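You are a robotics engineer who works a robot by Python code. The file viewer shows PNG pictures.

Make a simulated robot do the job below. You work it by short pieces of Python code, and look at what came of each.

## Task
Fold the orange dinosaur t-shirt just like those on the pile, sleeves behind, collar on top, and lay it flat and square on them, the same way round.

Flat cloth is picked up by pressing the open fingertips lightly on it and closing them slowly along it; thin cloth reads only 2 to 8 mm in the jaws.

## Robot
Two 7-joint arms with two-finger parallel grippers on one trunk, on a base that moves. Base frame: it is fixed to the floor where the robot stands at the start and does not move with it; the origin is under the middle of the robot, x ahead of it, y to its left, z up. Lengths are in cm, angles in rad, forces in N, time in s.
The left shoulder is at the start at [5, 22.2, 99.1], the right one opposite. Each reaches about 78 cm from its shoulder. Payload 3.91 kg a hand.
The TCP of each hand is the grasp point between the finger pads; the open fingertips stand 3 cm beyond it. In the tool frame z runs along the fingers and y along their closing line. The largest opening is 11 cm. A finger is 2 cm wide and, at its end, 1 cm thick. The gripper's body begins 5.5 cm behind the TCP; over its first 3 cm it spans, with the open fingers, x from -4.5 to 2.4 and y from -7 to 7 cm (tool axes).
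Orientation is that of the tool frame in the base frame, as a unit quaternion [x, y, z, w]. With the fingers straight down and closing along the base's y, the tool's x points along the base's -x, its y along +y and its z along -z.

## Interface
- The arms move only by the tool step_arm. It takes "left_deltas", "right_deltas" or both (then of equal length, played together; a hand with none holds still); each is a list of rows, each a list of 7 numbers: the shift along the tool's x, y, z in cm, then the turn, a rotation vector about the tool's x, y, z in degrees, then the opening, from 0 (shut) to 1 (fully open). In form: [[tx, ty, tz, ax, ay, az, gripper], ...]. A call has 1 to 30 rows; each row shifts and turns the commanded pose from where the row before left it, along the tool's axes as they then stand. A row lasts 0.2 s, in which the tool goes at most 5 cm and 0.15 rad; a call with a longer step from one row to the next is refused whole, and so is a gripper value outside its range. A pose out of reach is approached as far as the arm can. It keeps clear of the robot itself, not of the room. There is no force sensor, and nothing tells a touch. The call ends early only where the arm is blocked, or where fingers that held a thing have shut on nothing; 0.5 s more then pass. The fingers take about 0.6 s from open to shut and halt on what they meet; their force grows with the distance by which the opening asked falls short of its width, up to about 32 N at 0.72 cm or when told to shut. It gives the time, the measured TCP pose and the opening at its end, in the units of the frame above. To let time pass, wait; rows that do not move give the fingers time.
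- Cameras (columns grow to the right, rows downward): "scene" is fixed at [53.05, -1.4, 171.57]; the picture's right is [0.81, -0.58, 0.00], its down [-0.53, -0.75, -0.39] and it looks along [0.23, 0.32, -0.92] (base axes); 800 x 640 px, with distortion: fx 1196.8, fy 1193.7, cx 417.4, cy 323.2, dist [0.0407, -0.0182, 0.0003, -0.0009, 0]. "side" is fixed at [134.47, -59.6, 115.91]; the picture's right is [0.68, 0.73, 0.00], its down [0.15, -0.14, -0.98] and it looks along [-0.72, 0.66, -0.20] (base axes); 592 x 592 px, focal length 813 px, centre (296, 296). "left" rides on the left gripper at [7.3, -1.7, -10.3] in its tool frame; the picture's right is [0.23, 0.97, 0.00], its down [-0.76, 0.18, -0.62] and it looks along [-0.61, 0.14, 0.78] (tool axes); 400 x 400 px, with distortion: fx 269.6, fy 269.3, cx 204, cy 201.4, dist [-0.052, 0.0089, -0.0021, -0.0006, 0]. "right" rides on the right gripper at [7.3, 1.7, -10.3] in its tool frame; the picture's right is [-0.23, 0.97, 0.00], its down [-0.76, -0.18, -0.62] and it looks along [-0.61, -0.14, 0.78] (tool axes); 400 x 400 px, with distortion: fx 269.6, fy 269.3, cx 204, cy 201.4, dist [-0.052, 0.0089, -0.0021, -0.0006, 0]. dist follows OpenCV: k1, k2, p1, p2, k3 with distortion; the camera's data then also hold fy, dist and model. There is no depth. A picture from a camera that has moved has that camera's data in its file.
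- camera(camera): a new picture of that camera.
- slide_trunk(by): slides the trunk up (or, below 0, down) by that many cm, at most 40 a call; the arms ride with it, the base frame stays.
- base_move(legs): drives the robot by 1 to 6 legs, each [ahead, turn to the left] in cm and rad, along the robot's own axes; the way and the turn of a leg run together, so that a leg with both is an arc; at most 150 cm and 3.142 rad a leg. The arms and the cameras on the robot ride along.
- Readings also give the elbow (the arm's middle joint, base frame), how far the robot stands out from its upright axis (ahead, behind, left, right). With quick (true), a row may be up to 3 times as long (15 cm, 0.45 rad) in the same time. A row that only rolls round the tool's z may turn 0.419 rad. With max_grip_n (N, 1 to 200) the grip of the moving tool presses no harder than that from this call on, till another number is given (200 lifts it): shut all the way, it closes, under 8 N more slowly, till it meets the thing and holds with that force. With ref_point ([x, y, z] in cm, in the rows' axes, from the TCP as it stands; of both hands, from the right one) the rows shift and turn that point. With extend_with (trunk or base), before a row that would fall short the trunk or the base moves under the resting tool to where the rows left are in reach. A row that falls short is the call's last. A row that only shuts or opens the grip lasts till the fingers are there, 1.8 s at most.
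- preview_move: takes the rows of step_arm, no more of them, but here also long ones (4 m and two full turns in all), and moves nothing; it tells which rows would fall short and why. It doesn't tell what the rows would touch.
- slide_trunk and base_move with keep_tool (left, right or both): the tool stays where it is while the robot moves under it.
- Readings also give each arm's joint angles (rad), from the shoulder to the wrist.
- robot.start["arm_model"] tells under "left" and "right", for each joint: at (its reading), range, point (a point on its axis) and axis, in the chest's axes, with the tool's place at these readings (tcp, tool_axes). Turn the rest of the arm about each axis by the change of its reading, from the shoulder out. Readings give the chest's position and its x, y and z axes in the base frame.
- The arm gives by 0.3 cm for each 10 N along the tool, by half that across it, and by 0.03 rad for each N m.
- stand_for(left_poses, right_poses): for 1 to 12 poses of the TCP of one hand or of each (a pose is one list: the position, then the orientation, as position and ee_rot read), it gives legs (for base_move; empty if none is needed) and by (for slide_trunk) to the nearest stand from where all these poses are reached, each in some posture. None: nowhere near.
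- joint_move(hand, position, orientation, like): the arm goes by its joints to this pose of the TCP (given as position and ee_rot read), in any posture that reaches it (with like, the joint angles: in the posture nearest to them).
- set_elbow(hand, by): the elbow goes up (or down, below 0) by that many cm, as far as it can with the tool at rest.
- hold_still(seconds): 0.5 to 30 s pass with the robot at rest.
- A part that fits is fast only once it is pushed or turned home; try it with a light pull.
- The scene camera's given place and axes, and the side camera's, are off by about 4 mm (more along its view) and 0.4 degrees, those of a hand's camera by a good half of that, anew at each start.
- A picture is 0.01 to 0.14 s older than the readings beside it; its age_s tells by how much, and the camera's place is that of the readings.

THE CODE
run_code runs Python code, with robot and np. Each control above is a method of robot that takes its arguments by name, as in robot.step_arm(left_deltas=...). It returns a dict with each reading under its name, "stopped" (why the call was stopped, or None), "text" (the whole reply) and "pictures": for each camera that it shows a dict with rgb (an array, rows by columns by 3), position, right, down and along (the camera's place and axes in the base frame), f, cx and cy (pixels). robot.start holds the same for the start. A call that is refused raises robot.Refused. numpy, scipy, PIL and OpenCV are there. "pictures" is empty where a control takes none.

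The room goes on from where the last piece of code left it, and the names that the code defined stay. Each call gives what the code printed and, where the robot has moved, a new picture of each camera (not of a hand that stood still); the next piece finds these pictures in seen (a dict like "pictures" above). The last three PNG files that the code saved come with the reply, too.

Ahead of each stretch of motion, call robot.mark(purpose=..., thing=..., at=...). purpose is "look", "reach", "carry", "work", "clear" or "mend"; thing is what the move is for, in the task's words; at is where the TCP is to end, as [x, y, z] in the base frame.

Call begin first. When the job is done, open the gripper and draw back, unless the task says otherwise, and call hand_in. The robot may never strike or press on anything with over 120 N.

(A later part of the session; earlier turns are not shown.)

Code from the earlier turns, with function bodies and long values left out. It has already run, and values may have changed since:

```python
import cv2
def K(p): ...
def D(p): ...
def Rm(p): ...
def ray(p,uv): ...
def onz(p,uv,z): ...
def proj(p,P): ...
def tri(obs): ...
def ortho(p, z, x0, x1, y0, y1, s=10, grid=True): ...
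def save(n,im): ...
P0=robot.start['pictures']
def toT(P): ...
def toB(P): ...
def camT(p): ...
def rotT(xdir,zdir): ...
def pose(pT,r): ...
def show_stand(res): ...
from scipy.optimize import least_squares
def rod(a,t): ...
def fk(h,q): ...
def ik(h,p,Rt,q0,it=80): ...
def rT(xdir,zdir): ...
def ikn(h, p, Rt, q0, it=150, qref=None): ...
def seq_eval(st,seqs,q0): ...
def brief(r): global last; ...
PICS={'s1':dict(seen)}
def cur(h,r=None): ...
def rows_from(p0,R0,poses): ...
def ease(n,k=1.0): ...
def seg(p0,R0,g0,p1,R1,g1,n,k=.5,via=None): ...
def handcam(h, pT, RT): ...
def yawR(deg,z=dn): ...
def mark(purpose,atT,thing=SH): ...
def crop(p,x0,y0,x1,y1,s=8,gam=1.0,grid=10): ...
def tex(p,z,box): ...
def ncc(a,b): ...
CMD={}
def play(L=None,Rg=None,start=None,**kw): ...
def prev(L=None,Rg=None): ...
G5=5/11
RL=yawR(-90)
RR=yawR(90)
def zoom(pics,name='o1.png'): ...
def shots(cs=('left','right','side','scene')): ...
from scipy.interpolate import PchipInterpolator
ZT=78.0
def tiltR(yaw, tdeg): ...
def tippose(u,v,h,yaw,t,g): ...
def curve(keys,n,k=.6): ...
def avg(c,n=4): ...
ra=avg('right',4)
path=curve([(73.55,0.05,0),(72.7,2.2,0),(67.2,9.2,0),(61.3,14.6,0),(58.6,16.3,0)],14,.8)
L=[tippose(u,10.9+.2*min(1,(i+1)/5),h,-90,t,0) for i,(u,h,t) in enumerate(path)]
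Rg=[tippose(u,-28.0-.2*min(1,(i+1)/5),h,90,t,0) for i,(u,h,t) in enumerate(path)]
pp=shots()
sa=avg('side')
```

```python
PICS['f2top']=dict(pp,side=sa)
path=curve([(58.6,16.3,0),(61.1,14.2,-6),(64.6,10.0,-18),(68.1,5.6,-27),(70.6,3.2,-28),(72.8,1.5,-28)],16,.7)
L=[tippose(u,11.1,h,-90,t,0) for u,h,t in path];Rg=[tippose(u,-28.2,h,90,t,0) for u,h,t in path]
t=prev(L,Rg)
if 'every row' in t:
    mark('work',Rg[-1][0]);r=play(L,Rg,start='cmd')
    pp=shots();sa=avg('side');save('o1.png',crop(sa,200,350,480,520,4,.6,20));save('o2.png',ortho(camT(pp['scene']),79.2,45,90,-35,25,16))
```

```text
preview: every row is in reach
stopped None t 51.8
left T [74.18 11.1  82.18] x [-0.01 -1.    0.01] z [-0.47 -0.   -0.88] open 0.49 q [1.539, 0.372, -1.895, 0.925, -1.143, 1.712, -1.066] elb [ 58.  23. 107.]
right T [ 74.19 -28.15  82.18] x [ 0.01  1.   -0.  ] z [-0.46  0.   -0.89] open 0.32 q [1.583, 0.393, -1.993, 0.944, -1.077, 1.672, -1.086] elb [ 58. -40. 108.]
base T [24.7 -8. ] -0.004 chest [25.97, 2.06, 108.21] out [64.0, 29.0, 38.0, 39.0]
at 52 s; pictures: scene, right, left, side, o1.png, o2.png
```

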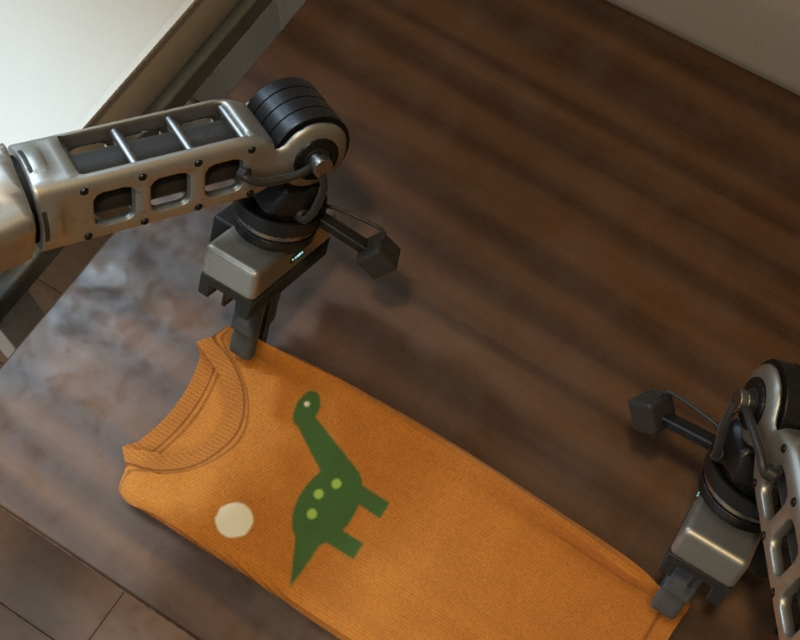

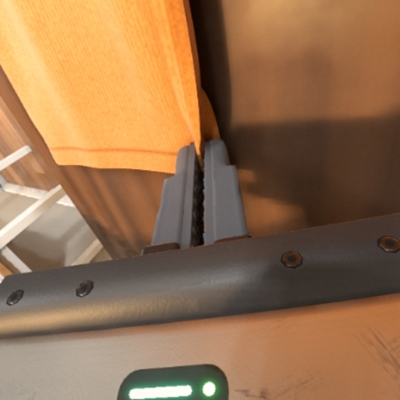

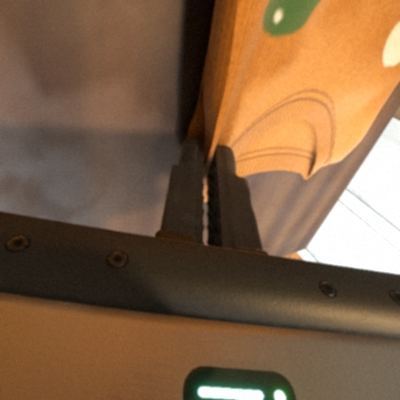

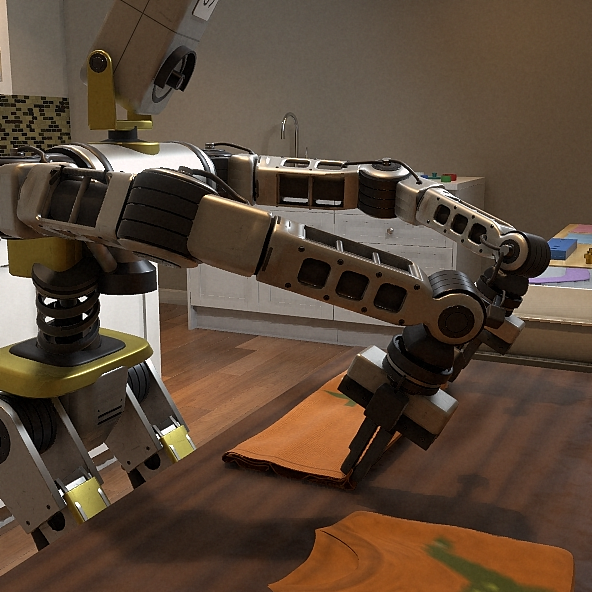

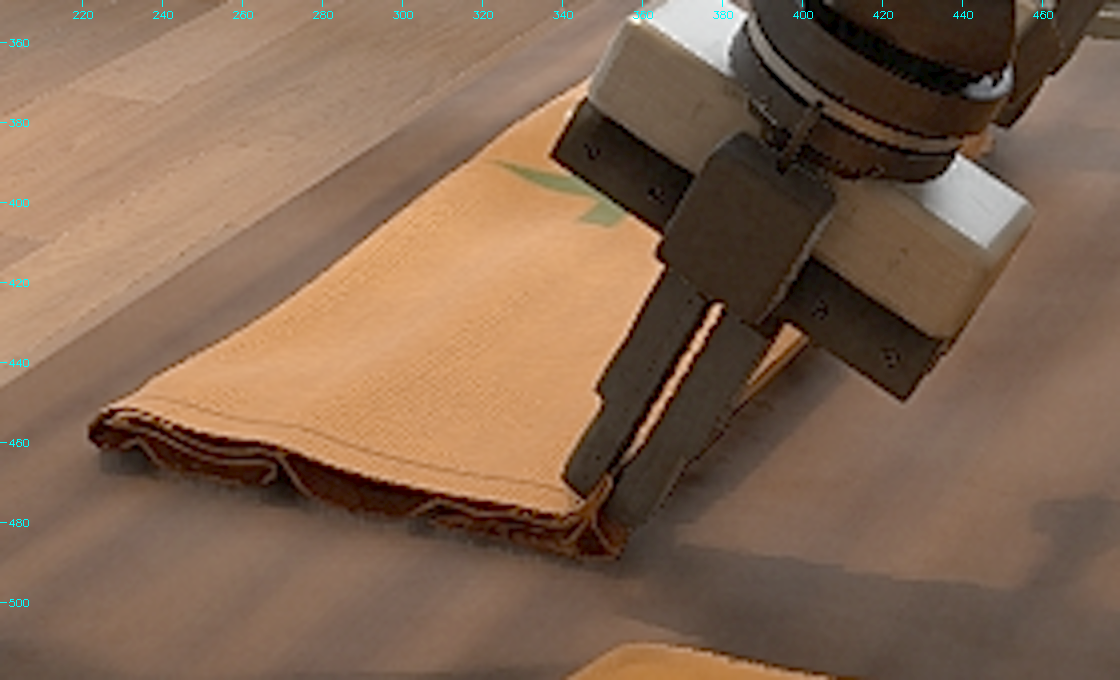

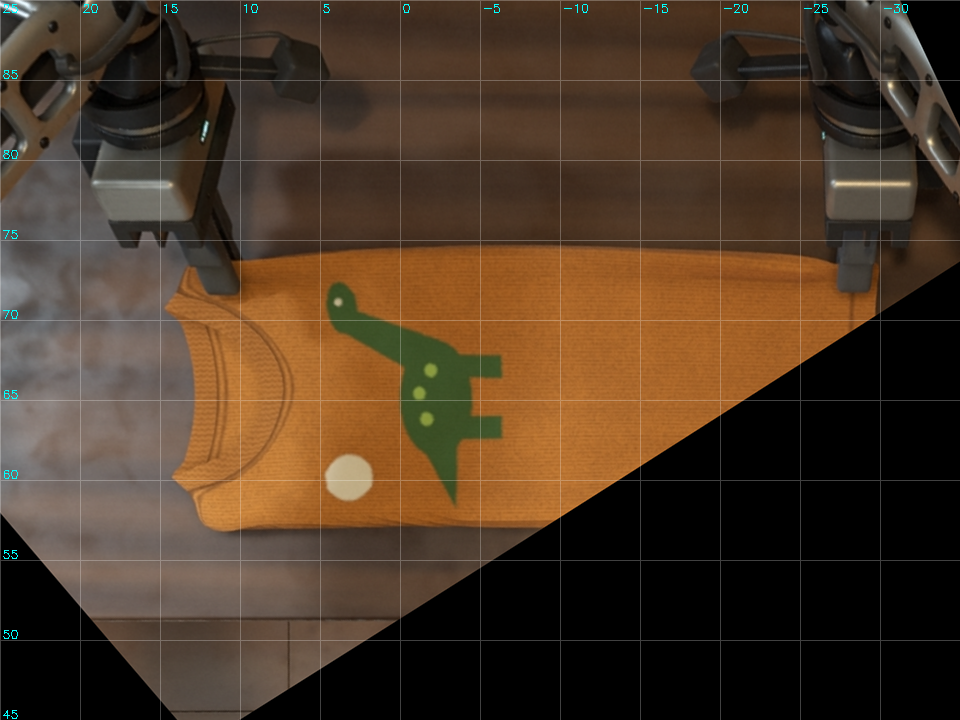

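```python
from scipy.spatial import cKDTree
def boxpts(x0,x1,y0,y1,z0,z1,s=.8):
    g=np.stack(np.meshgrid(*[np.linspace(a,b,max(2,int((b-a)/s)+1)) for a,b in((x0,x1),(y0,y1),(z0,z1))]),-1).reshape(-1,3);return g
def gmodel(h):
    cy=1.7 if h=='right' else -1.7
    cyl=np.array([(4.5*np.cos(a),4.5*np.sin(a),z) for a in np.linspace(0,6.28,30) for z in np.arange(-24,-11,1)])
    return np.vstack([boxpts(-1,1,-4.5,4.5,-5.5,3),boxpts(-4.5,2.4,-7,7,-12,-5.5),cyl,boxpts(5.6,10.2,cy-2.3,cy+2.3,-13.7,-9),boxpts(2,8,-1,1,-16,-12)])
GM={h:gmodel(h) for h in('left','right')}
def clear(L,Rg):
    return np.round([cKDTree(GM['left']@a[1].T+a[0]).query(GM['right']@b[1].T+b[0])[0].min() for a,b in zip(L,Rg)],1)
def keypath(keys,n,k=.5,s=None):
    keys=np.array(keys,float)
    if s is None: s=np.r_[0,np.cumsum(np.linalg.norm(np.diff(keys[:,:3],axis=0),axis=1))]
    s=np.array(s,float)/s[-1]
    return PchipInterpolator(s,keys)(np.clip(ease(n,k),0,1))
def tp(k): u,v,h,yaw,t,w=k;return tippose(u,v,h,yaw,t,w/11)
rel=[(73.3,1.45,-28,0),(73.8,1.4,-28,0),(73.85,1.6,-28,1.6),(74.1,2.1,-27,3.2),(75,3.5,-23,4.4)]
kl=[(75,11.1,3.5,-90,-23,4.4),(75.6,10,6,-82,-16,5),(75.3,3,7.5,-40,-13,5),(74.2,-5,6.8,-8,-12,5),(73.6,-8,4.5,0,-12,5)]
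kr=[(75,-28.2,3.5,90,-23,4.4),(73,-27.5,6.5,80,-14,5),(64,-23,7.5,38,3,5),(59.3,-13.5,6.8,8,12,5),(59.2,-8,4.5,0,12,5)]
ss=[0,.18,.5,.78,1]
L=[tippose(u,11.1,h,-90,t,w/11) for u,h,t,w in rel]+[tp(k) for k in keypath(kl,16,.3,ss)]
Rg=[tippose(u,-28.2,h,90,t,w/11) for u,h,t,w in rel]+[tp(k) for k in keypath(kr,16,.3,ss)]
print(clear(L,Rg));prev(L,Rg)
for ps,h in((L,'left'),(Rg,'right')):
    rw=np.array(rows_from(*CMD[h],ps));print(np.linalg.norm(rw[:,:3],axis=1).max(),np.linalg.norm(rw[:,3:6],axis=1).max())
q=PICS['f2top']
save('o1.png',np.hstack([crop(q['right'],0,0,140,100,5,.8,20),crop(q['left'],260,0,400,100,5,.8,20)]))
save('o2.png',crop(avg('side'),0,300,230,592,4,.6,20))
```

```text
[18.9 18.9 18.9 18.9 18.9 18.7 18.2 17.6 17.  16.5 16.7 15.1 13.1 11.3
  8.4  5.5  4.9  4.8  5.   5.2  5.2]
preview: every row is in reach
2.33476627070027 11.010607824510068
3.1402939018175005 11.399821508563873
at 52 s; pictures: scene, side, o1.png, o2.png
```

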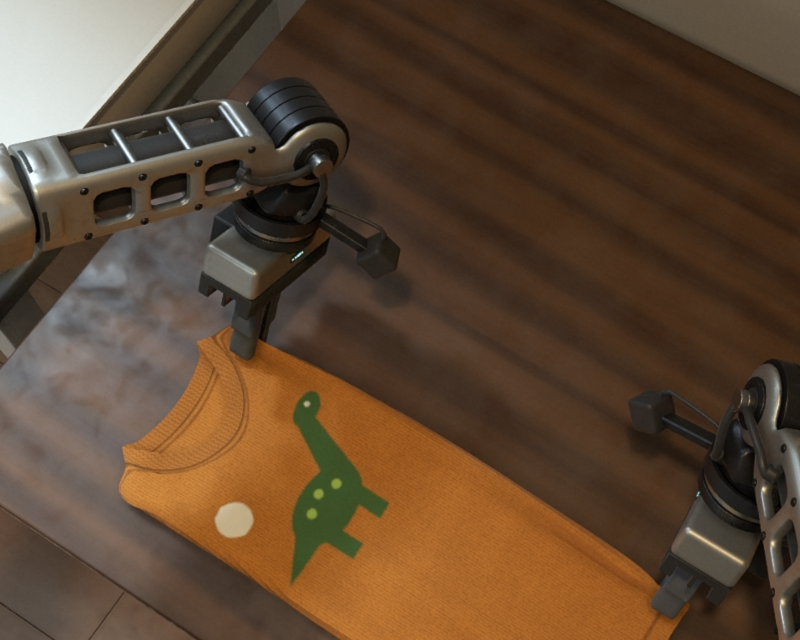

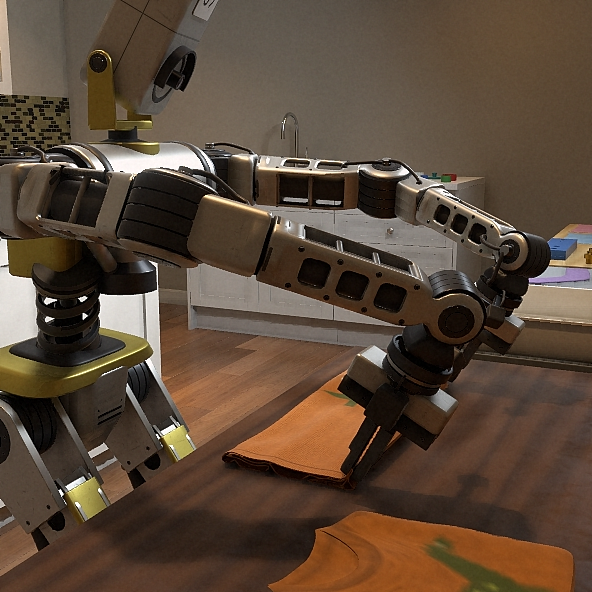

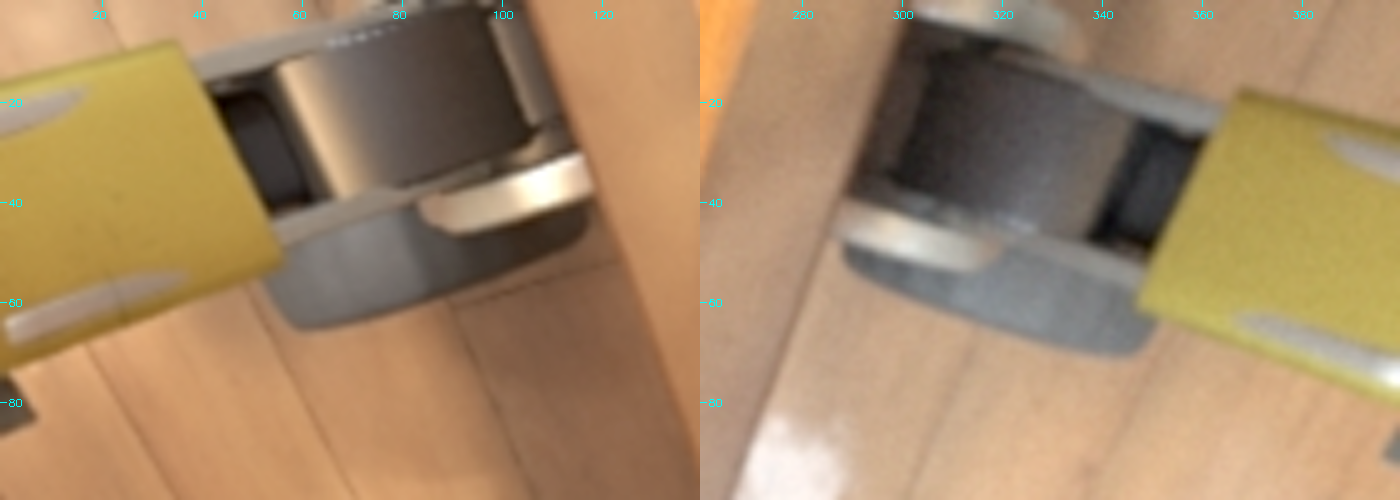

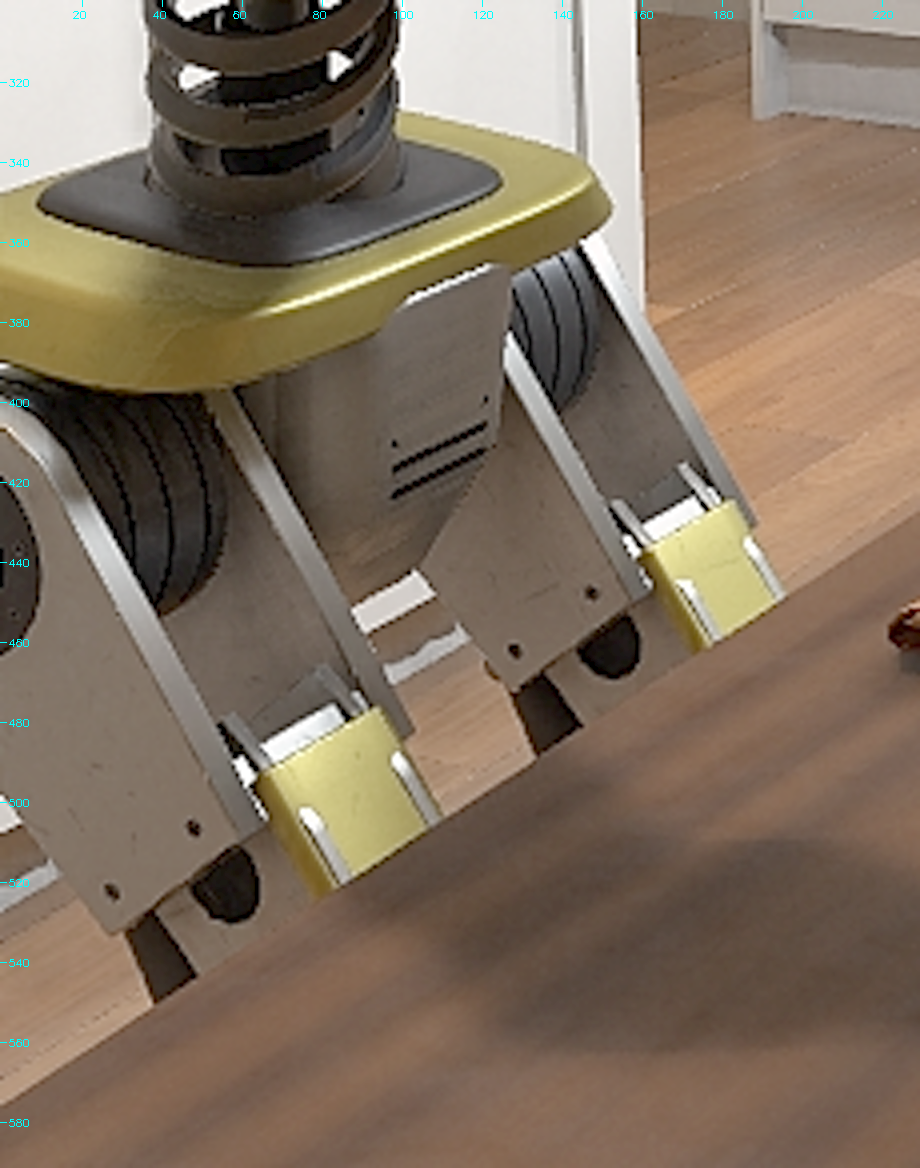

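```python
L=[tippose(u,11.1,h,-90,t,w/11) for u,h,t,w in rel]+[tp(k) for k in keypath(kl,22,.2,ss)]
Rg=[tippose(u,-28.2,h,90,t,w/11) for u,h,t,w in rel]+[tp(k) for k in keypath(kr,22,.2,ss)]
for ps,h in((L,'left'),(Rg,'right')):
    rw=np.array(rows_from(*CMD[h],ps));print(np.linalg.norm(rw[:,:3],axis=1).max(),np.linalg.norm(rw[:,3:6],axis=1).max())
mark('work',Rg[1][0]);r=play(L[:2],Rg[:2],start='cmd')
pq=shots(('scene','side'))
mark('clear',Rg[-1][0]);r=play(L[2:],Rg[2:],start='cmd')
pp=shots();sa=avg('side');save('o1.png',crop(sa,200,350,480,520,4,.6,20));save('o2.png',np.vstack([ortho(camT(q['scene']),79.2,50,82,-35,25,16) for q in(pq,pp)]))
```

```text
1.6492520900062309 7.651283154115557
2.2036744314496417 7.963207363557636
stopped None t 52.7
left T [75.15 11.1  82.13] x [-0.01 -1.    0.  ] z [-0.47 -0.   -0.88] open 0.49 q [1.527, 0.332, -1.894, 0.836, -1.147, 1.731, -1.11] elb [ 59.  22. 106.]
right T [ 75.22 -28.17  82.06] x [ 0.01  1.   -0.  ] z [-0.46  0.   -0.89] open 0.32 q [1.566, 0.351, -1.99, 0.848, -1.079, 1.695, -1.129] elb [ 58. -38. 107.]
base T [24.7 -8. ] -0.002 chest [25.97, 2.06, 108.21] out [65.0, 29.0, 37.0, 38.0]
stopped None t 58.0
left T [74.15 -7.98 85.52] x [ 0.98 -0.01 -0.21] z [-0.21 -0.   -0.98] open 5.1 q [1.712, 0.009, -2.011, 0.998, -1.031, 1.419, 0.862] elb [ 59.  13. 111.]
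right T [58.7  -7.82 85.41] x [ 0.98 -0.    0.21] z [ 0.21 -0.01 -0.98] open 5.02 q [1.946, 0.148, -2.044, 2.056, -1.63, 1.108, 1.881] elb [ 58. -33. 118.]
base T [24.7 -8. ] -0.004 chest [25.98, 2.06, 108.09] out [62.0, 29.0, 29.0, 32.0]
at 58 s; pictures: scene, right, left, side, o1.png, o2.png
```

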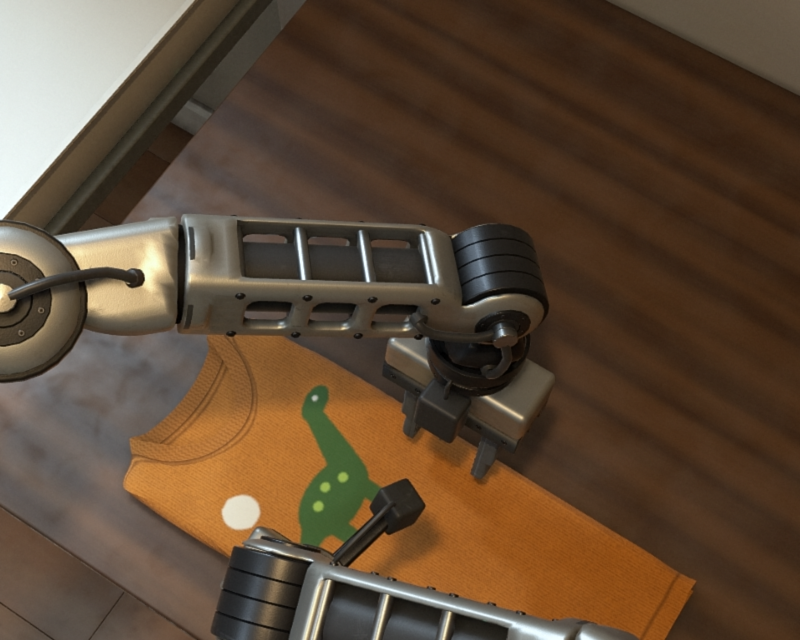

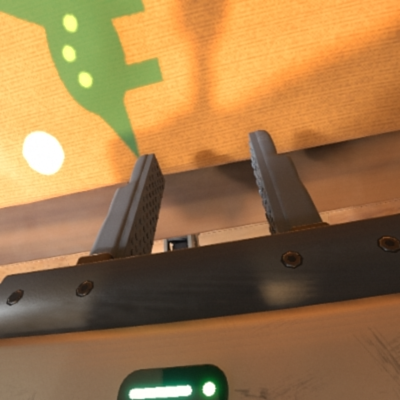

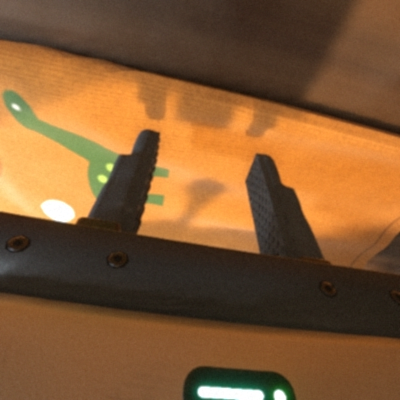

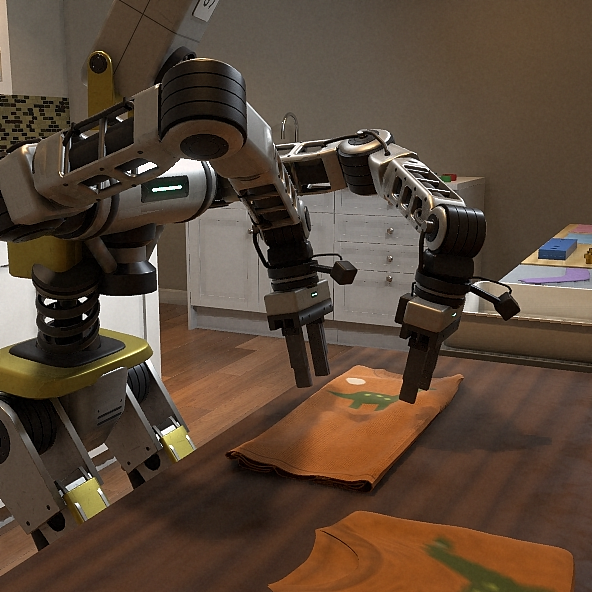

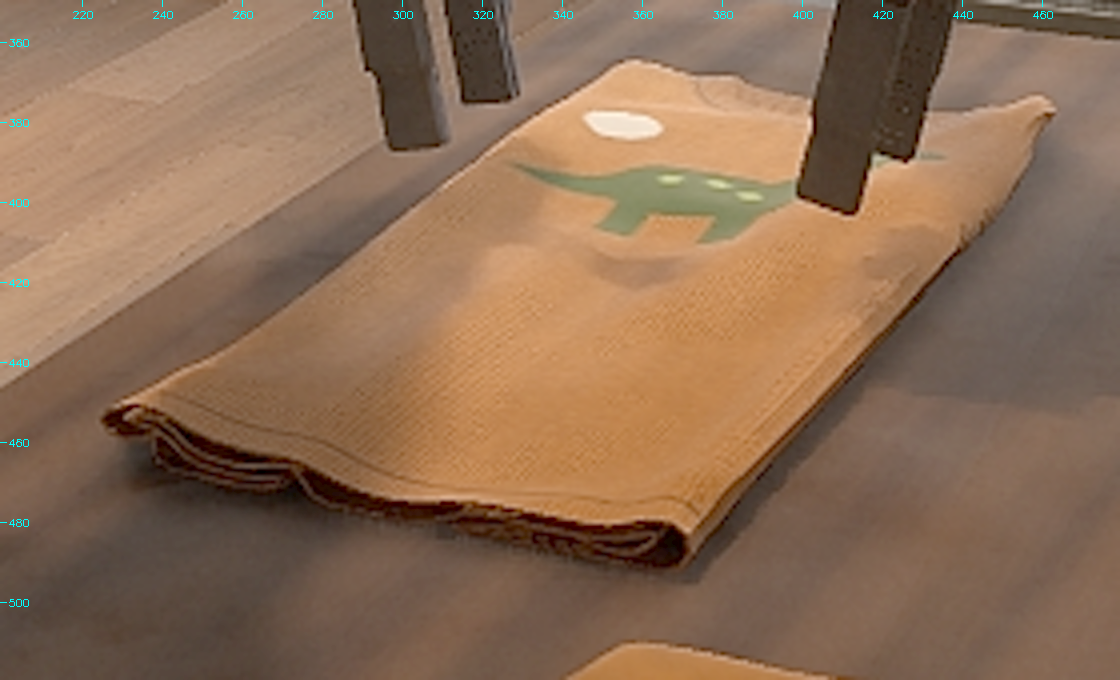

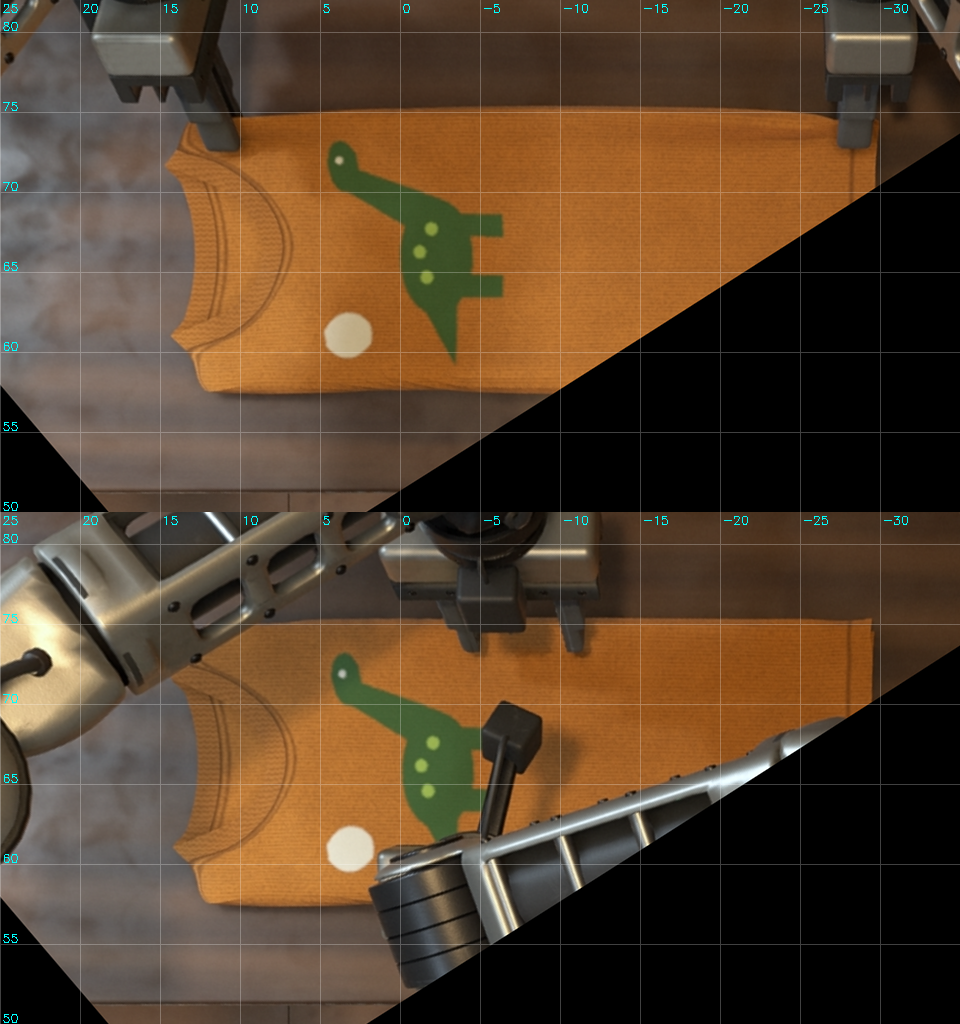

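```python
PICS['f2']=dict(pp,side=sa)
cs=camT(sa);O=np.array([24.7,-8,0])
def sym(a,b,ca=cs,cb=cs):
    f=lambda x:np.r_[proj(ca,O+[x[0],-x[1],x[2]])[0]-a,proj(cb,O+[x[0],x[1],x[2]])[0]-b]
    s=least_squares(f,[5,8,65]);return np.round(s.x,1),round(float(np.abs(s.fun).max()),1)
print('bolts',sym((98,410),(120.5,399)))
print('thigh outer',sym((65,493),(184,424.5)),'inner',sym((94,476.5),(159,436)))
print('side plates outer',sym((63,506),(188,431)),'inner',sym((102,482),(161,448)))
cr,cl=camT(PICS['f2top']['right']),camT(PICS['f2top']['left'])
print('plate low outer',sym((55.5,53),(347.5,60),cr,cl),'inner',sym((34,8),(367.5,17.5),cr,cl))
print('knee cap rear',sym((61,65),(345,70),cr,cl),'front',sym((116,46),(289,51),cr,cl))
im=crop(sa,0,300,230,592,4,.6,20)
def dr(P,col):
    q=(proj(cs,O+np.array(P,float))+.5-[0,300])*4;cv2.polylines(im,[q.astype(np.int32)],False,col,1)
for x,col in((5,(255,0,0)),(8,(0,255,0)),(11,(0,255,255))): dr([(x,-16,75),(x,16,75)],col)
save('o1.png',im)
save('o2.png',np.hstack([crop(PICS['f2top']['right'],0,150,150,280,4,.8,20),crop(P0['right'],0,120,160,280,4,.8,20)[:520]]))
for nm,p,px in(('start',P0['right'],[(140,148),(146,146.5),(153,150)]),('startL',P0['left'],[(29,92),(36,101),(22,94)])): print(nm,np.round(toT(onz(p,px,0)),1))
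print('table right edge',np.round(toT(onz(PICS['pile1'],[(104,229),(160,251)],78)),1),np.round(toT(onz(PICS['pile1'],[(0,187),(54,209)],78)),1))
```

```text
bolts (array([-0.9,  2.8, 73.8]), 0.1)
thigh outer (array([ 2.8, 15.2, 66. ]), 0.3) inner (array([ 2.4,  8.5, 65.9]), 1.1)
side plates outer (array([ 3.1, 16. , 64.5]), 0.0) inner (array([ 3.2,  7.6, 64.5]), 0.6)
plate low outer (array([22.3, 13.6, 82.1]), 0.3) inner (array([24.1, 10.6, 85.5]), 0.5)
knee cap rear (array([ 6.8, 17. , 52.7]), 0.6) front (array([21.1, 15.9, 61.3]), 0.0)
start [[ 53.5 -73.4   0. ]
 [ 54.6 -70.6   0. ]
 [ 57.9 -69.1   0. ]]
startL [[ 53.9 -70.6   0. ]
 [ 58.2 -69.5   0. ]
 [ 54.2 -74.2   0. ]]
table right edge [[ 75.3 -76.2  78. ]
 [ 89.6 -76.1  78. ]] [[ 52.8 -76.3  78. ]
 [ 64.  -76.3  78. ]]
at 58 s; pictures: o1.png, o2.png
```

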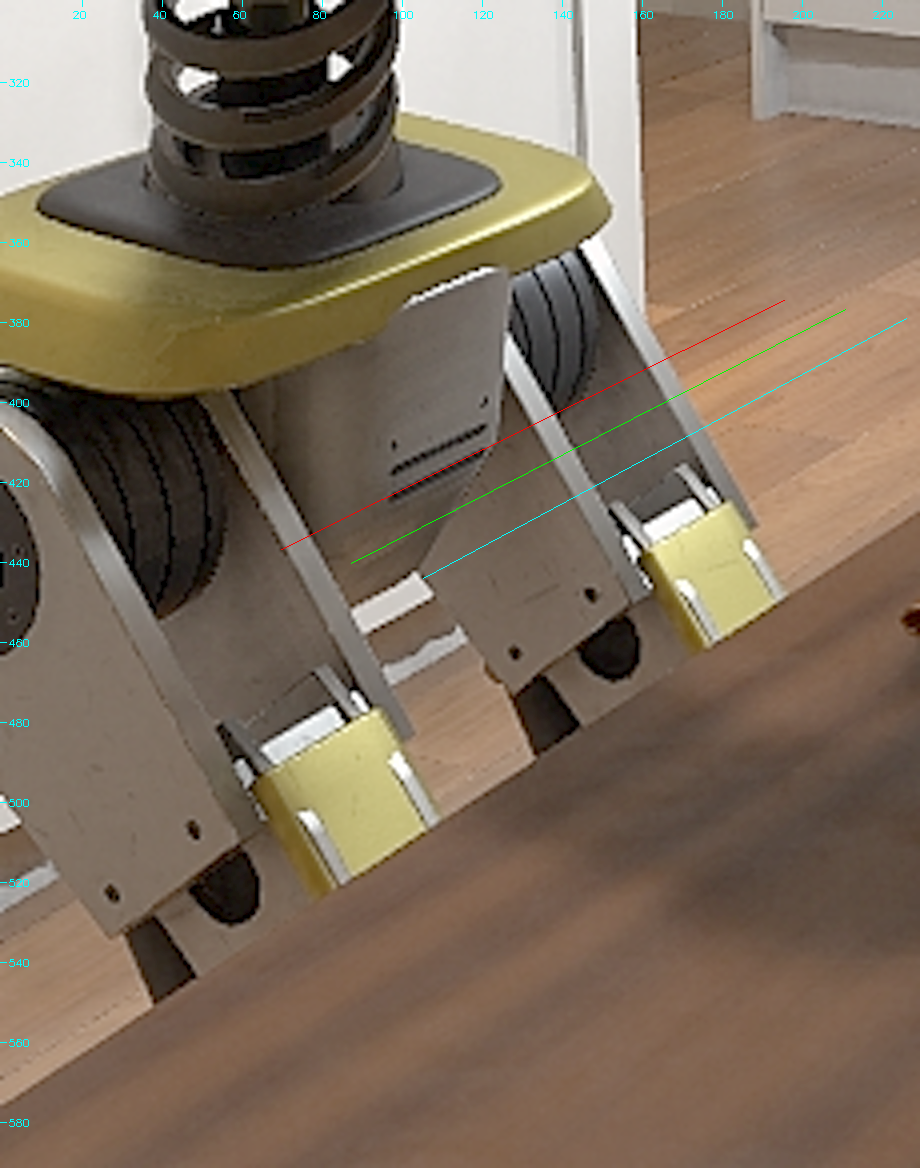

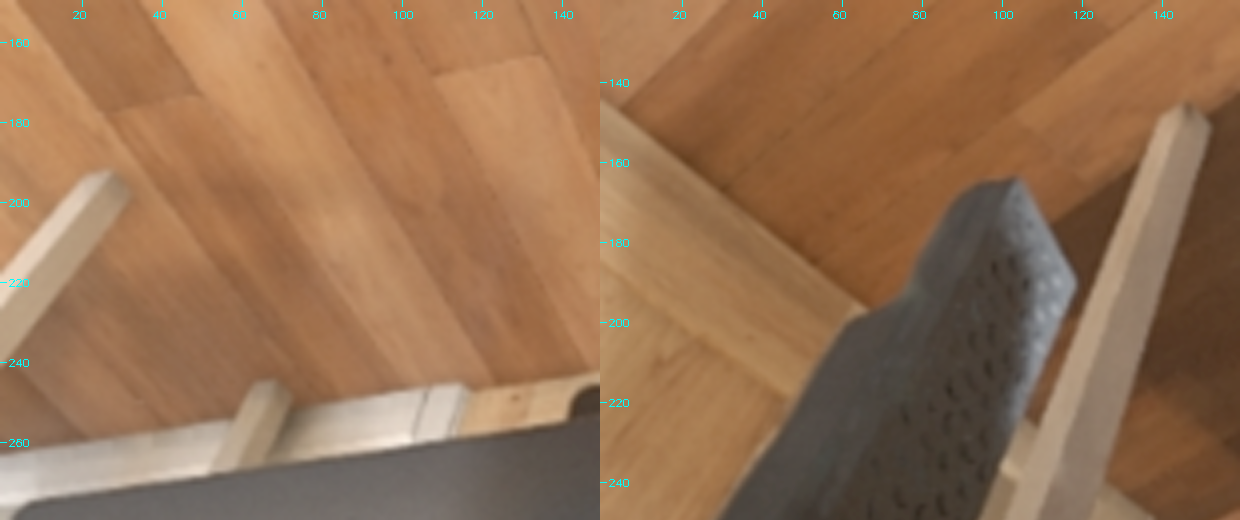

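```python
ims=[ortho(camT(p),0,-20,130,-150,-30,3) for p in(P0['right'],PICS['s1']['right'],PICS['pile1'],PICS['f2top']['right'])]
save('o1.png',np.hstack(ims))
save('o2.png',np.hstack([cv2.resize(p['rgb'],None,fx=1.8,fy=1.8,interpolation=cv2.INTER_CUBIC) for p in(PICS['f2top']['right'],PICS['s1']['right'])]))
print(np.round(toT(onz(P0['right'],[(0,145),(66,198),(138,250)],0)),1))
print(np.round(toT(onz(PICS['f2top']['right'],[(0,263),(50,254),(115,245),(150,242)],0)),1))
for p,px in((PICS['pile1'],[(104,229),(95,255)]),(PICS['s1']['right'],[(0,245),(20,265)])):
    for z in(0,75,90):print(z,np.round(toT(onz(p,px,z)),1).tolist())
```

```text
[[  12.8 -127.6    0. ]
 [  52.  -127.9    0. ]
 [ 105.8 -125.     0. ]]
[[ -99.4 -123.8    0. ]
 [ -61.2 -122.9    0. ]
 [ -17.8 -124.1   -0. ]
 [   3.3 -126.3    0. ]]
0 [[81.1, -161.9, 0.0], [84.0, -189.8, 0.0]]
75 [[75.5, -79.5, 75.0], [76.7, -90.3, 75.0]]
90 [[74.4, -63.0, 90.0], [75.2, -70.4, 90.0]]
0 [[153.4, -183.4, 0.0], [176.0, -183.6, 0.0]]
75 [[91.6, -80.6, 75.0], [100.6, -80.7, 75.0]]
90 [[79.2, -60.0, 90.0], [85.5, -60.1, 90.0]]
at 58 s; pictures: o1.png, o2.png
```

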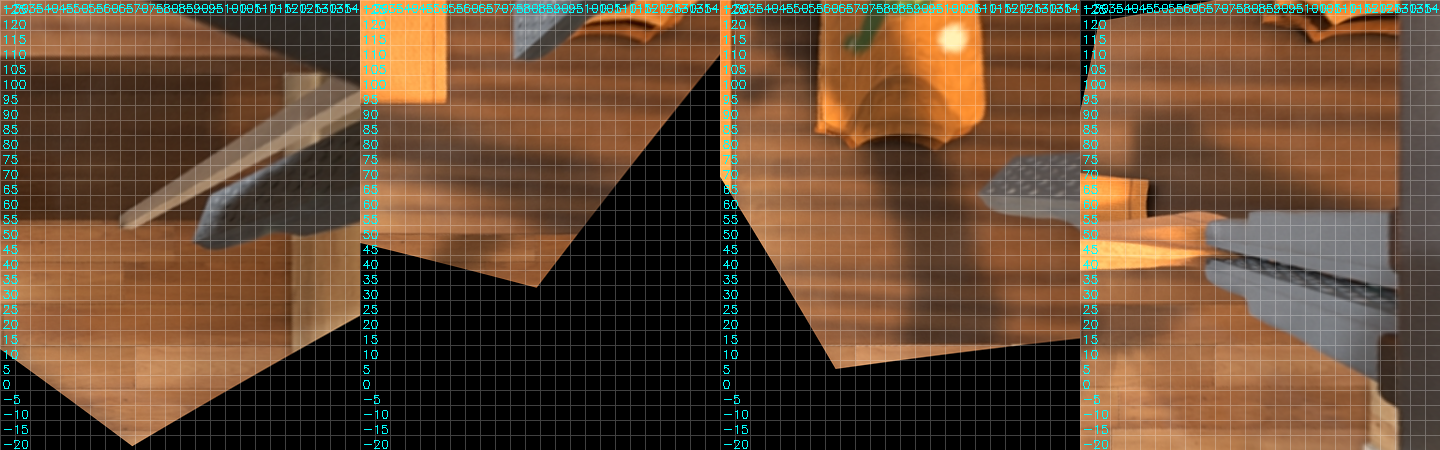

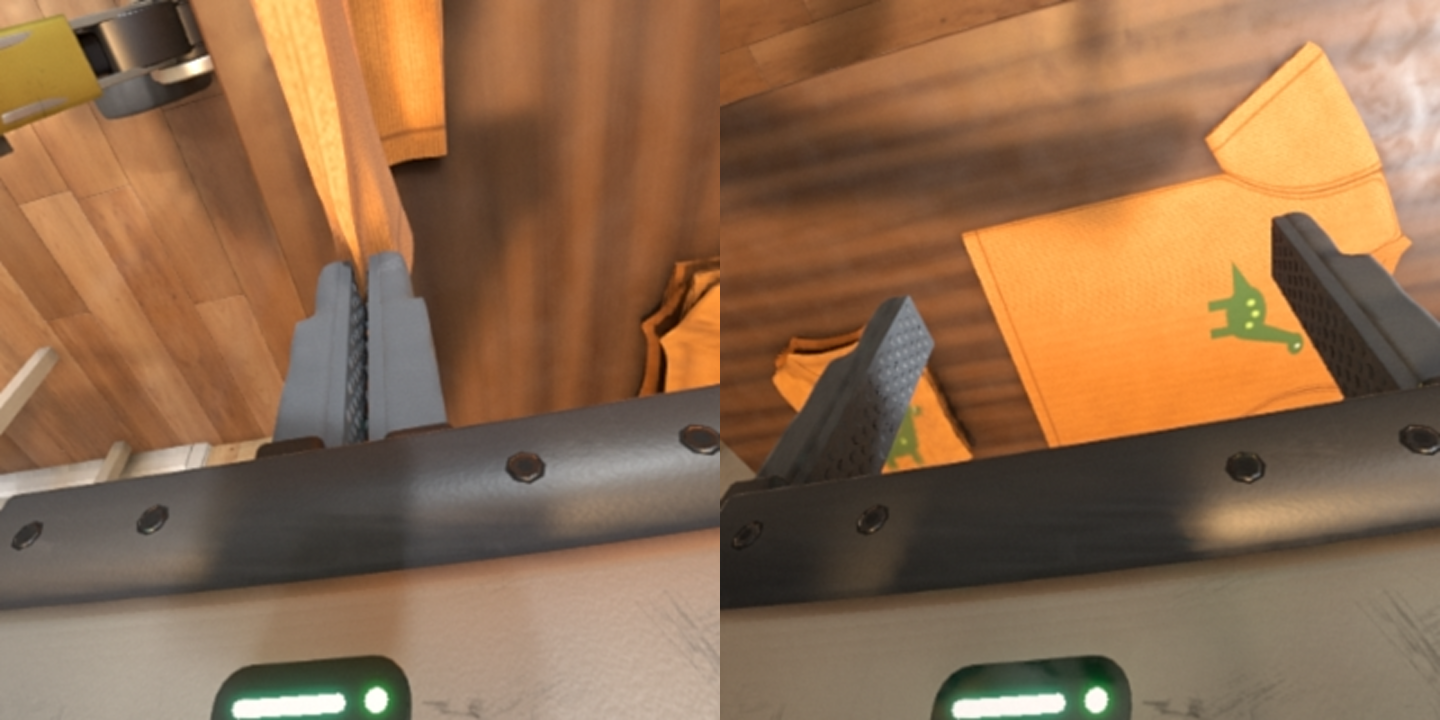

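```python
print(np.round(toT(onz(PICS['f2top']['right'],[(25,193),(65,245)],0)),1))
def pair(cu,cv,h,yaw,lean=0,half=7.3,g=0,splay=12):
    # ridge centre at the fingertips; yaw 0: left hand is far; yaw 90: left hand is left. lean>0: wrists toward the side away from the collar
    out=[]
    for sgn in(1,-1):
        Rr=rod([0,0,1],np.radians(yaw))@rod([1,0,0],np.radians(lean))@tiltR(0,-sgn*splay)
        tip=np.array([cu,cv,ZT+h])+rod([0,0,1],np.radians(yaw))@np.array([sgn*half,0,0])
        out.append((tip-3*Rr[:,2],Rr,g))
    return out
def follow(st,LL,RRr,q0,every=1):
    u0,v0,hd,zc=st;Rz=rod([0,0,1],hd);res={}
    for h,ps in(('left',LL),('right',RRr)):
        q=np.array(q0[h])
        for i,(p,Rt,g) in enumerate(ps):
            q,e,pts,mg=ikn(h,Rz.T@(p-[u0,v0,zc]),Rz.T@Rt,q,70)
            if i%every==0 or i==len(ps)-1: print(h,i,np.round(p,1),'err',round(e,2),'d',round(np.linalg.norm(pts[5]-pts[1]),1),'mg',round(mg,2),np.round(q,2),'elb',np.round(Rz@pts[3]+[u0,v0,zc]))
        res[h]=q
    return res
q0={h:last[h+'_joint angles'] for h in('left','right')}
ks=[pair(66.5,-8,.6,0),pair(66.5,-3,12,0),pair(66,-5,22,15),pair(64,-8,26,50),pair(61,-9,26,90)]
q1=follow((24.7,-8,0,108.1),[k[0] for k in ks],[k[1] for k in ks],q0)
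ks=[pair(79,-48.3,26,90),pair(76,-48.3,23.5,90),pair(86,-48.3,14,90,15),pair(95.5,-48.3,5.5,90,22)]
print(ks[-1][0][1][:,2])
q2=follow((44,-46.5,0,108.1),[k[0] for k in ks],[k[1] for k in ks],q1)
save('o1.png',np.hstack([ortho(camT(pp['left']),79.2,54,80,-20,10,20),ortho(camT(pp['right']),79.2,54,80,-20,10,20)]))
```

```text
[[ -46.4  -78.     0. ]
 [ -47.3 -117.5    0. ]]
left 0 [74.4 -8.  81.5] err 0.0 d 54.1 mg 0.42 [ 1.52  0.02 -1.8   0.93 -1.31  1.49  0.88] elb [ 59.  13. 106.]
left 1 [74.4 -3.  92.9] err 0.0 d 51.8 mg 0.4 [ 1.78  0.19 -1.83  1.12 -1.13  1.6   0.88] elb [ 59.  18. 114.]
left 2 [ 73.7  -2.9 102.9] err 0.0 d 52.2 mg 0.32 [ 2.01  0.2  -1.88  1.09 -0.91  1.69  1.11] elb [ 57.  18. 120.]
left 3 [ 69.1  -1.9 106.9] err 0.0 d 47.3 mg 0.43 [ 2.14  0.39 -1.83  1.41 -0.85  1.57  1.84] elb [ 54.  24. 123.]
left 4 [ 61.   -1.1 106.9] err 0.0 d 37.6 mg 0.32 [ 2.44  0.55 -2.    1.89 -0.77  1.26  2.68] elb [ 47.  28. 128.]
right 0 [58.6 -8.  81.5] err 0.0 d 34.3 mg 0.48 [ 1.62  0.23 -1.9   2.03 -1.88  1.32  1.87] elb [ 59. -35. 109.]
right 1 [58.6 -3.  92.9] err 0.0 d 37.1 mg 0.49 [ 1.9   0.09 -1.74  1.91 -1.51  1.39  1.8 ] elb [ 58. -31. 118.]
right 2 [ 58.3  -7.1 102.9] err 0.0 d 35.9 mg 0.55 [ 2.14  0.29 -1.64  1.96 -1.24  1.42  1.39] elb [ 54. -37. 124.]
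right 3 [ 58.9 -14.1 106.9] err 0.0 d 34.4 mg 0.49 [ 2.16  0.6  -1.58  2.02 -1.1   1.46  0.57] elb [ 51. -45. 122.]
right 4 [ 61.  -16.9 106.9] err 0.0 d 37.0 mg 0.5 [ 2.11  0.68 -1.61  1.91 -1.01  1.51 -0.31] elb [ 51. -47. 121.]
[-0.36642054 -0.20791169 -0.90692266]
left 0 [ 79.  -40.4 106.9] err 0.0 d 36.8 mg 0.3 [ 2.48  0.53 -2.03  1.92 -0.73  1.23  2.7 ] elb [ 66. -11. 129.]
left 1 [ 76.  -40.4 104.4] err 0.0 d 33.2 mg 0.25 [ 2.54  0.54 -2.09  2.08 -0.73  1.1   2.75] elb [ 65. -11. 129.]
left 2 [ 86.8 -40.4  94.8] err 0.0 d 44.5 mg 0.49 [ 1.99  0.42 -2.01  1.56 -0.83  1.31  2.52] elb [ 75. -14. 119.]
left 3 [ 96.6 -40.4  86.2] err 0.0 d 56.1 mg 0.4 [ 1.59  0.13 -1.85  0.73 -0.97  1.6   2.17] elb [ 79. -22. 108.]
right 0 [ 79.  -56.2 106.9] err 0.0 d 35.7 mg 0.51 [ 2.15  0.72 -1.63  1.97 -0.98  1.49 -0.3 ] elb [ 69. -87. 121.]
right 1 [ 76.  -56.2 104.4] err 0.0 d 32.0 mg 0.39 [ 2.12  0.77 -1.62  2.13 -1.02  1.44 -0.2 ] elb [ 69. -88. 120.]
right 2 [ 86.8 -56.2  94.8] err 0.0 d 43.7 mg 0.52 [ 1.81  0.58 -1.75  1.6  -1.04  1.49 -0.57] elb [ 74. -83. 114.]
right 3 [ 96.6 -56.2  86.2] err 0.0 d 55.4 mg 0.38 [ 1.57  0.23 -1.79  0.81 -1.04  1.63 -0.99] elb [ 78. -74. 108.]
at 58 s; pictures: o1.png
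```

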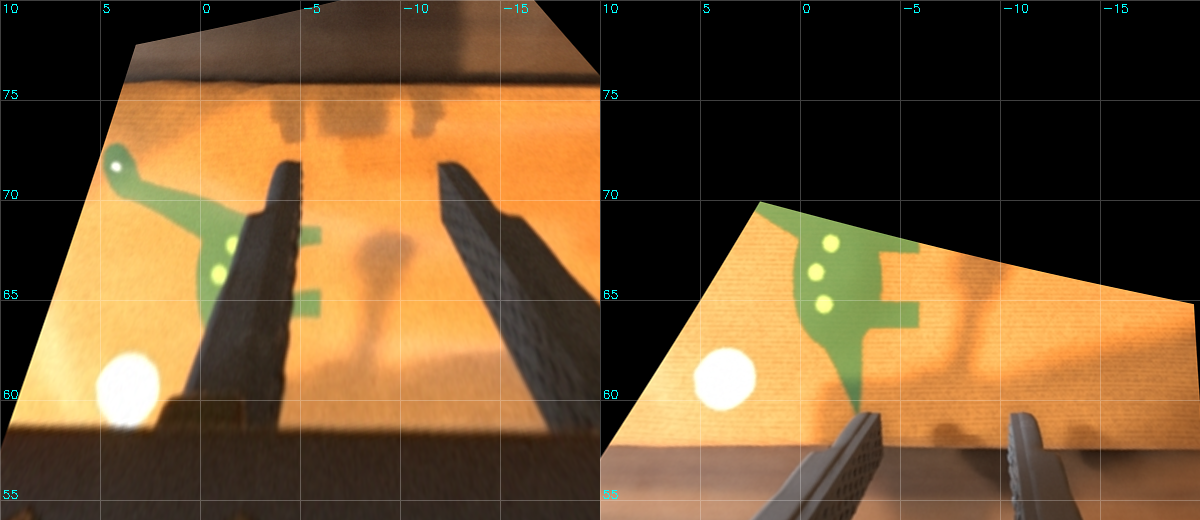

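```python
gl,gr=pair(66.65,-8.0,0.45,0,half=7.35,g=G5)
mark('reach',gr[0])
L=seg(*CMD['left'],G5,gl[0],gl[1],G5,7,1);Rg=seg(*CMD['right'],G5,gr[0]+[0,-.15,0],gr[1],G5,7,1)
print(gl[0],gr[0],clear(L,Rg))
r=play(L,Rg,start='cmd')
pp=shots();zoom(pp)
```

```text
[74.62373507 -8.         81.3844428 ] [58.67626493 -8.         81.3844428 ] [5.2 5.2 5.3 5.3 5.4 5.4 5.5]
stopped None t 59.7
left T [74.43 -7.98 81.54] x [ 0.98 -0.01 -0.21] z [-0.21 -0.   -0.98] open 4.97 q [1.627, -0.019, -2.037, 0.935, -1.065, 1.37, 0.831] elb [ 60.  12. 109.]
right T [58.81 -8.   81.55] x [0.98 0.   0.21] z [ 0.21 -0.01 -0.98] open 5.05 q [1.873, 0.113, -2.124, 2.028, -1.74, 1.052, 1.934] elb [ 59. -32. 116.]
base T [24.7 -8. ] -0.004 chest [25.93, 2.04, 108.16] out [62.0, 29.0, 29.0, 31.0]
at 60 s; pictures: scene, right, left, side, o1.png
```

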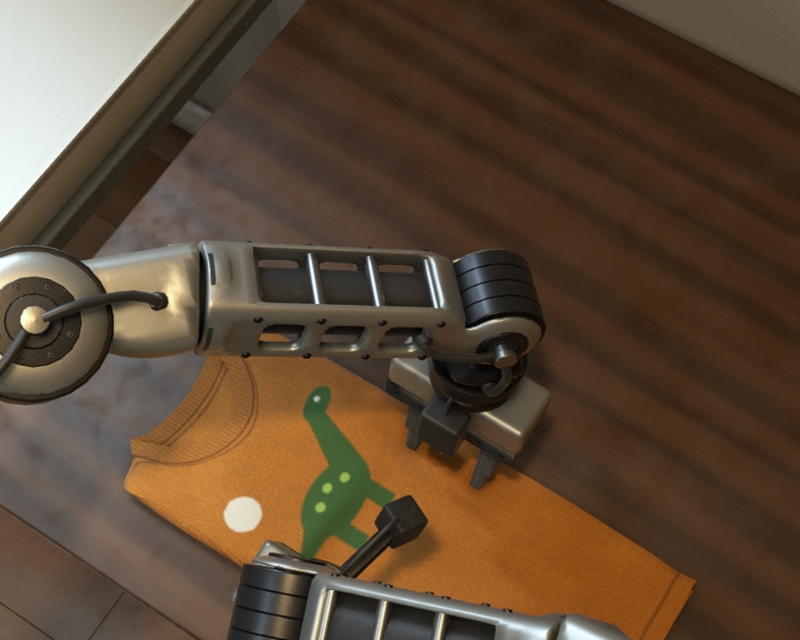

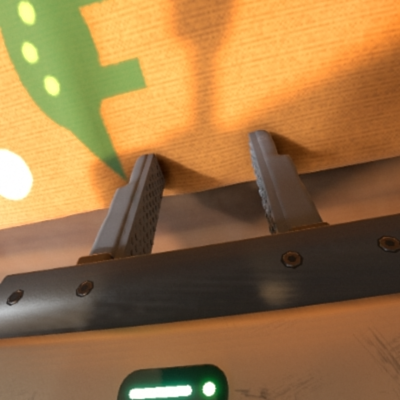

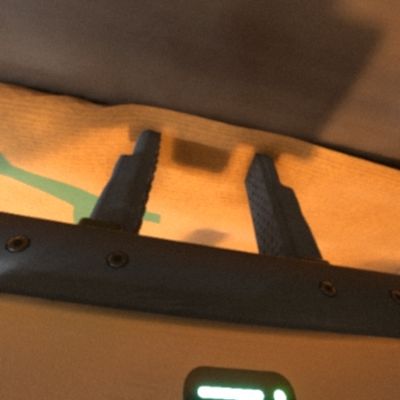

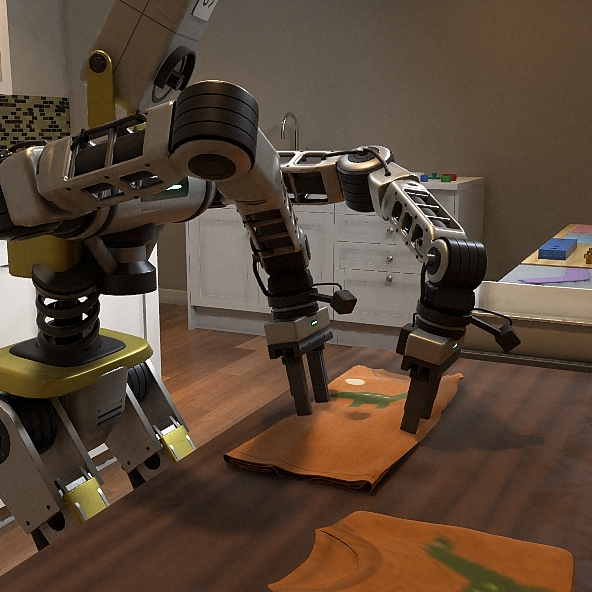

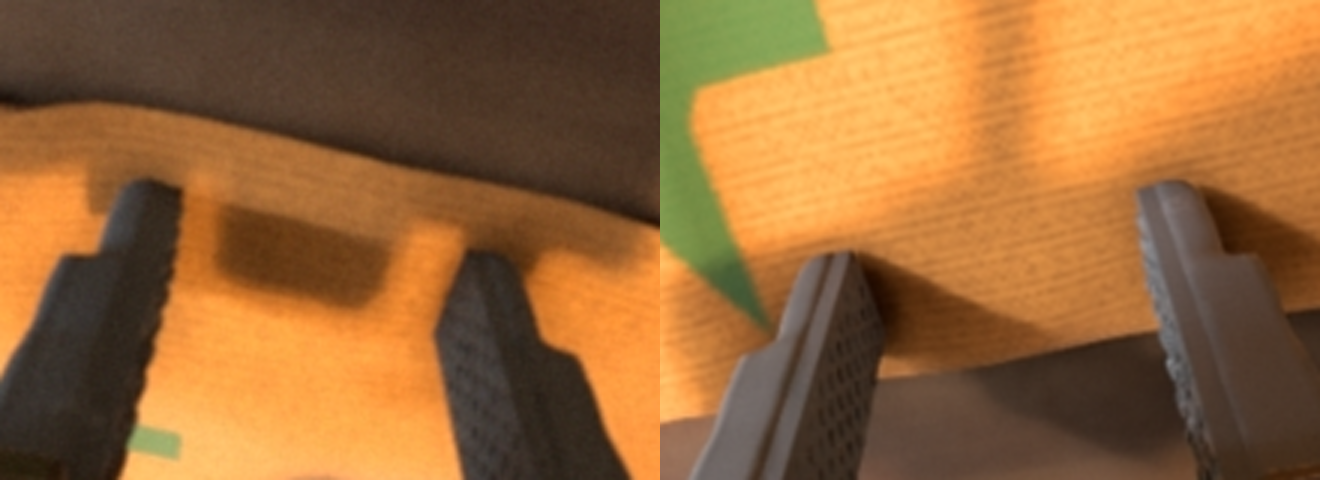

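```python
mark('work',gr[0])
gs=list(np.linspace(G5,0.5/11,9)[1:])+[0]
r=play([(CMD['left'][0]-[0,0,.04],CMD['left'][1],g) for g in gs],[(CMD['right'][0]-[0,0,.04],CMD['right'][1],g) for g in gs],start='cmd')
pp=shots();zoom(pp);save('o2.png',crop(avg('side'),220,350,480,510,4,.6,20))
```

```text
stopped None t 67.5
left T [74.41 -7.98 81.61] x [ 0.98 -0.01 -0.21] z [-0.21 -0.   -0.98] open 0.73 q [1.632, -0.017, -2.039, 0.942, -1.068, 1.368, 0.836] elb [ 60.  12. 109.]
right T [58.83 -8.02 81.55] x [ 0.98 -0.01  0.21] z [ 0.21  0.   -0.98] open 0.76 q [1.871, 0.12, -2.122, 2.032, -1.745, 1.049, 1.943] elb [ 59. -32. 116.]
base T [24.7 -8. ] -0.002 chest [25.93, 2.04, 108.14] out [62.0, 29.0, 29.0, 31.0]
at 69 s; pictures: scene, right, left, side, o1.png, o2.png
```

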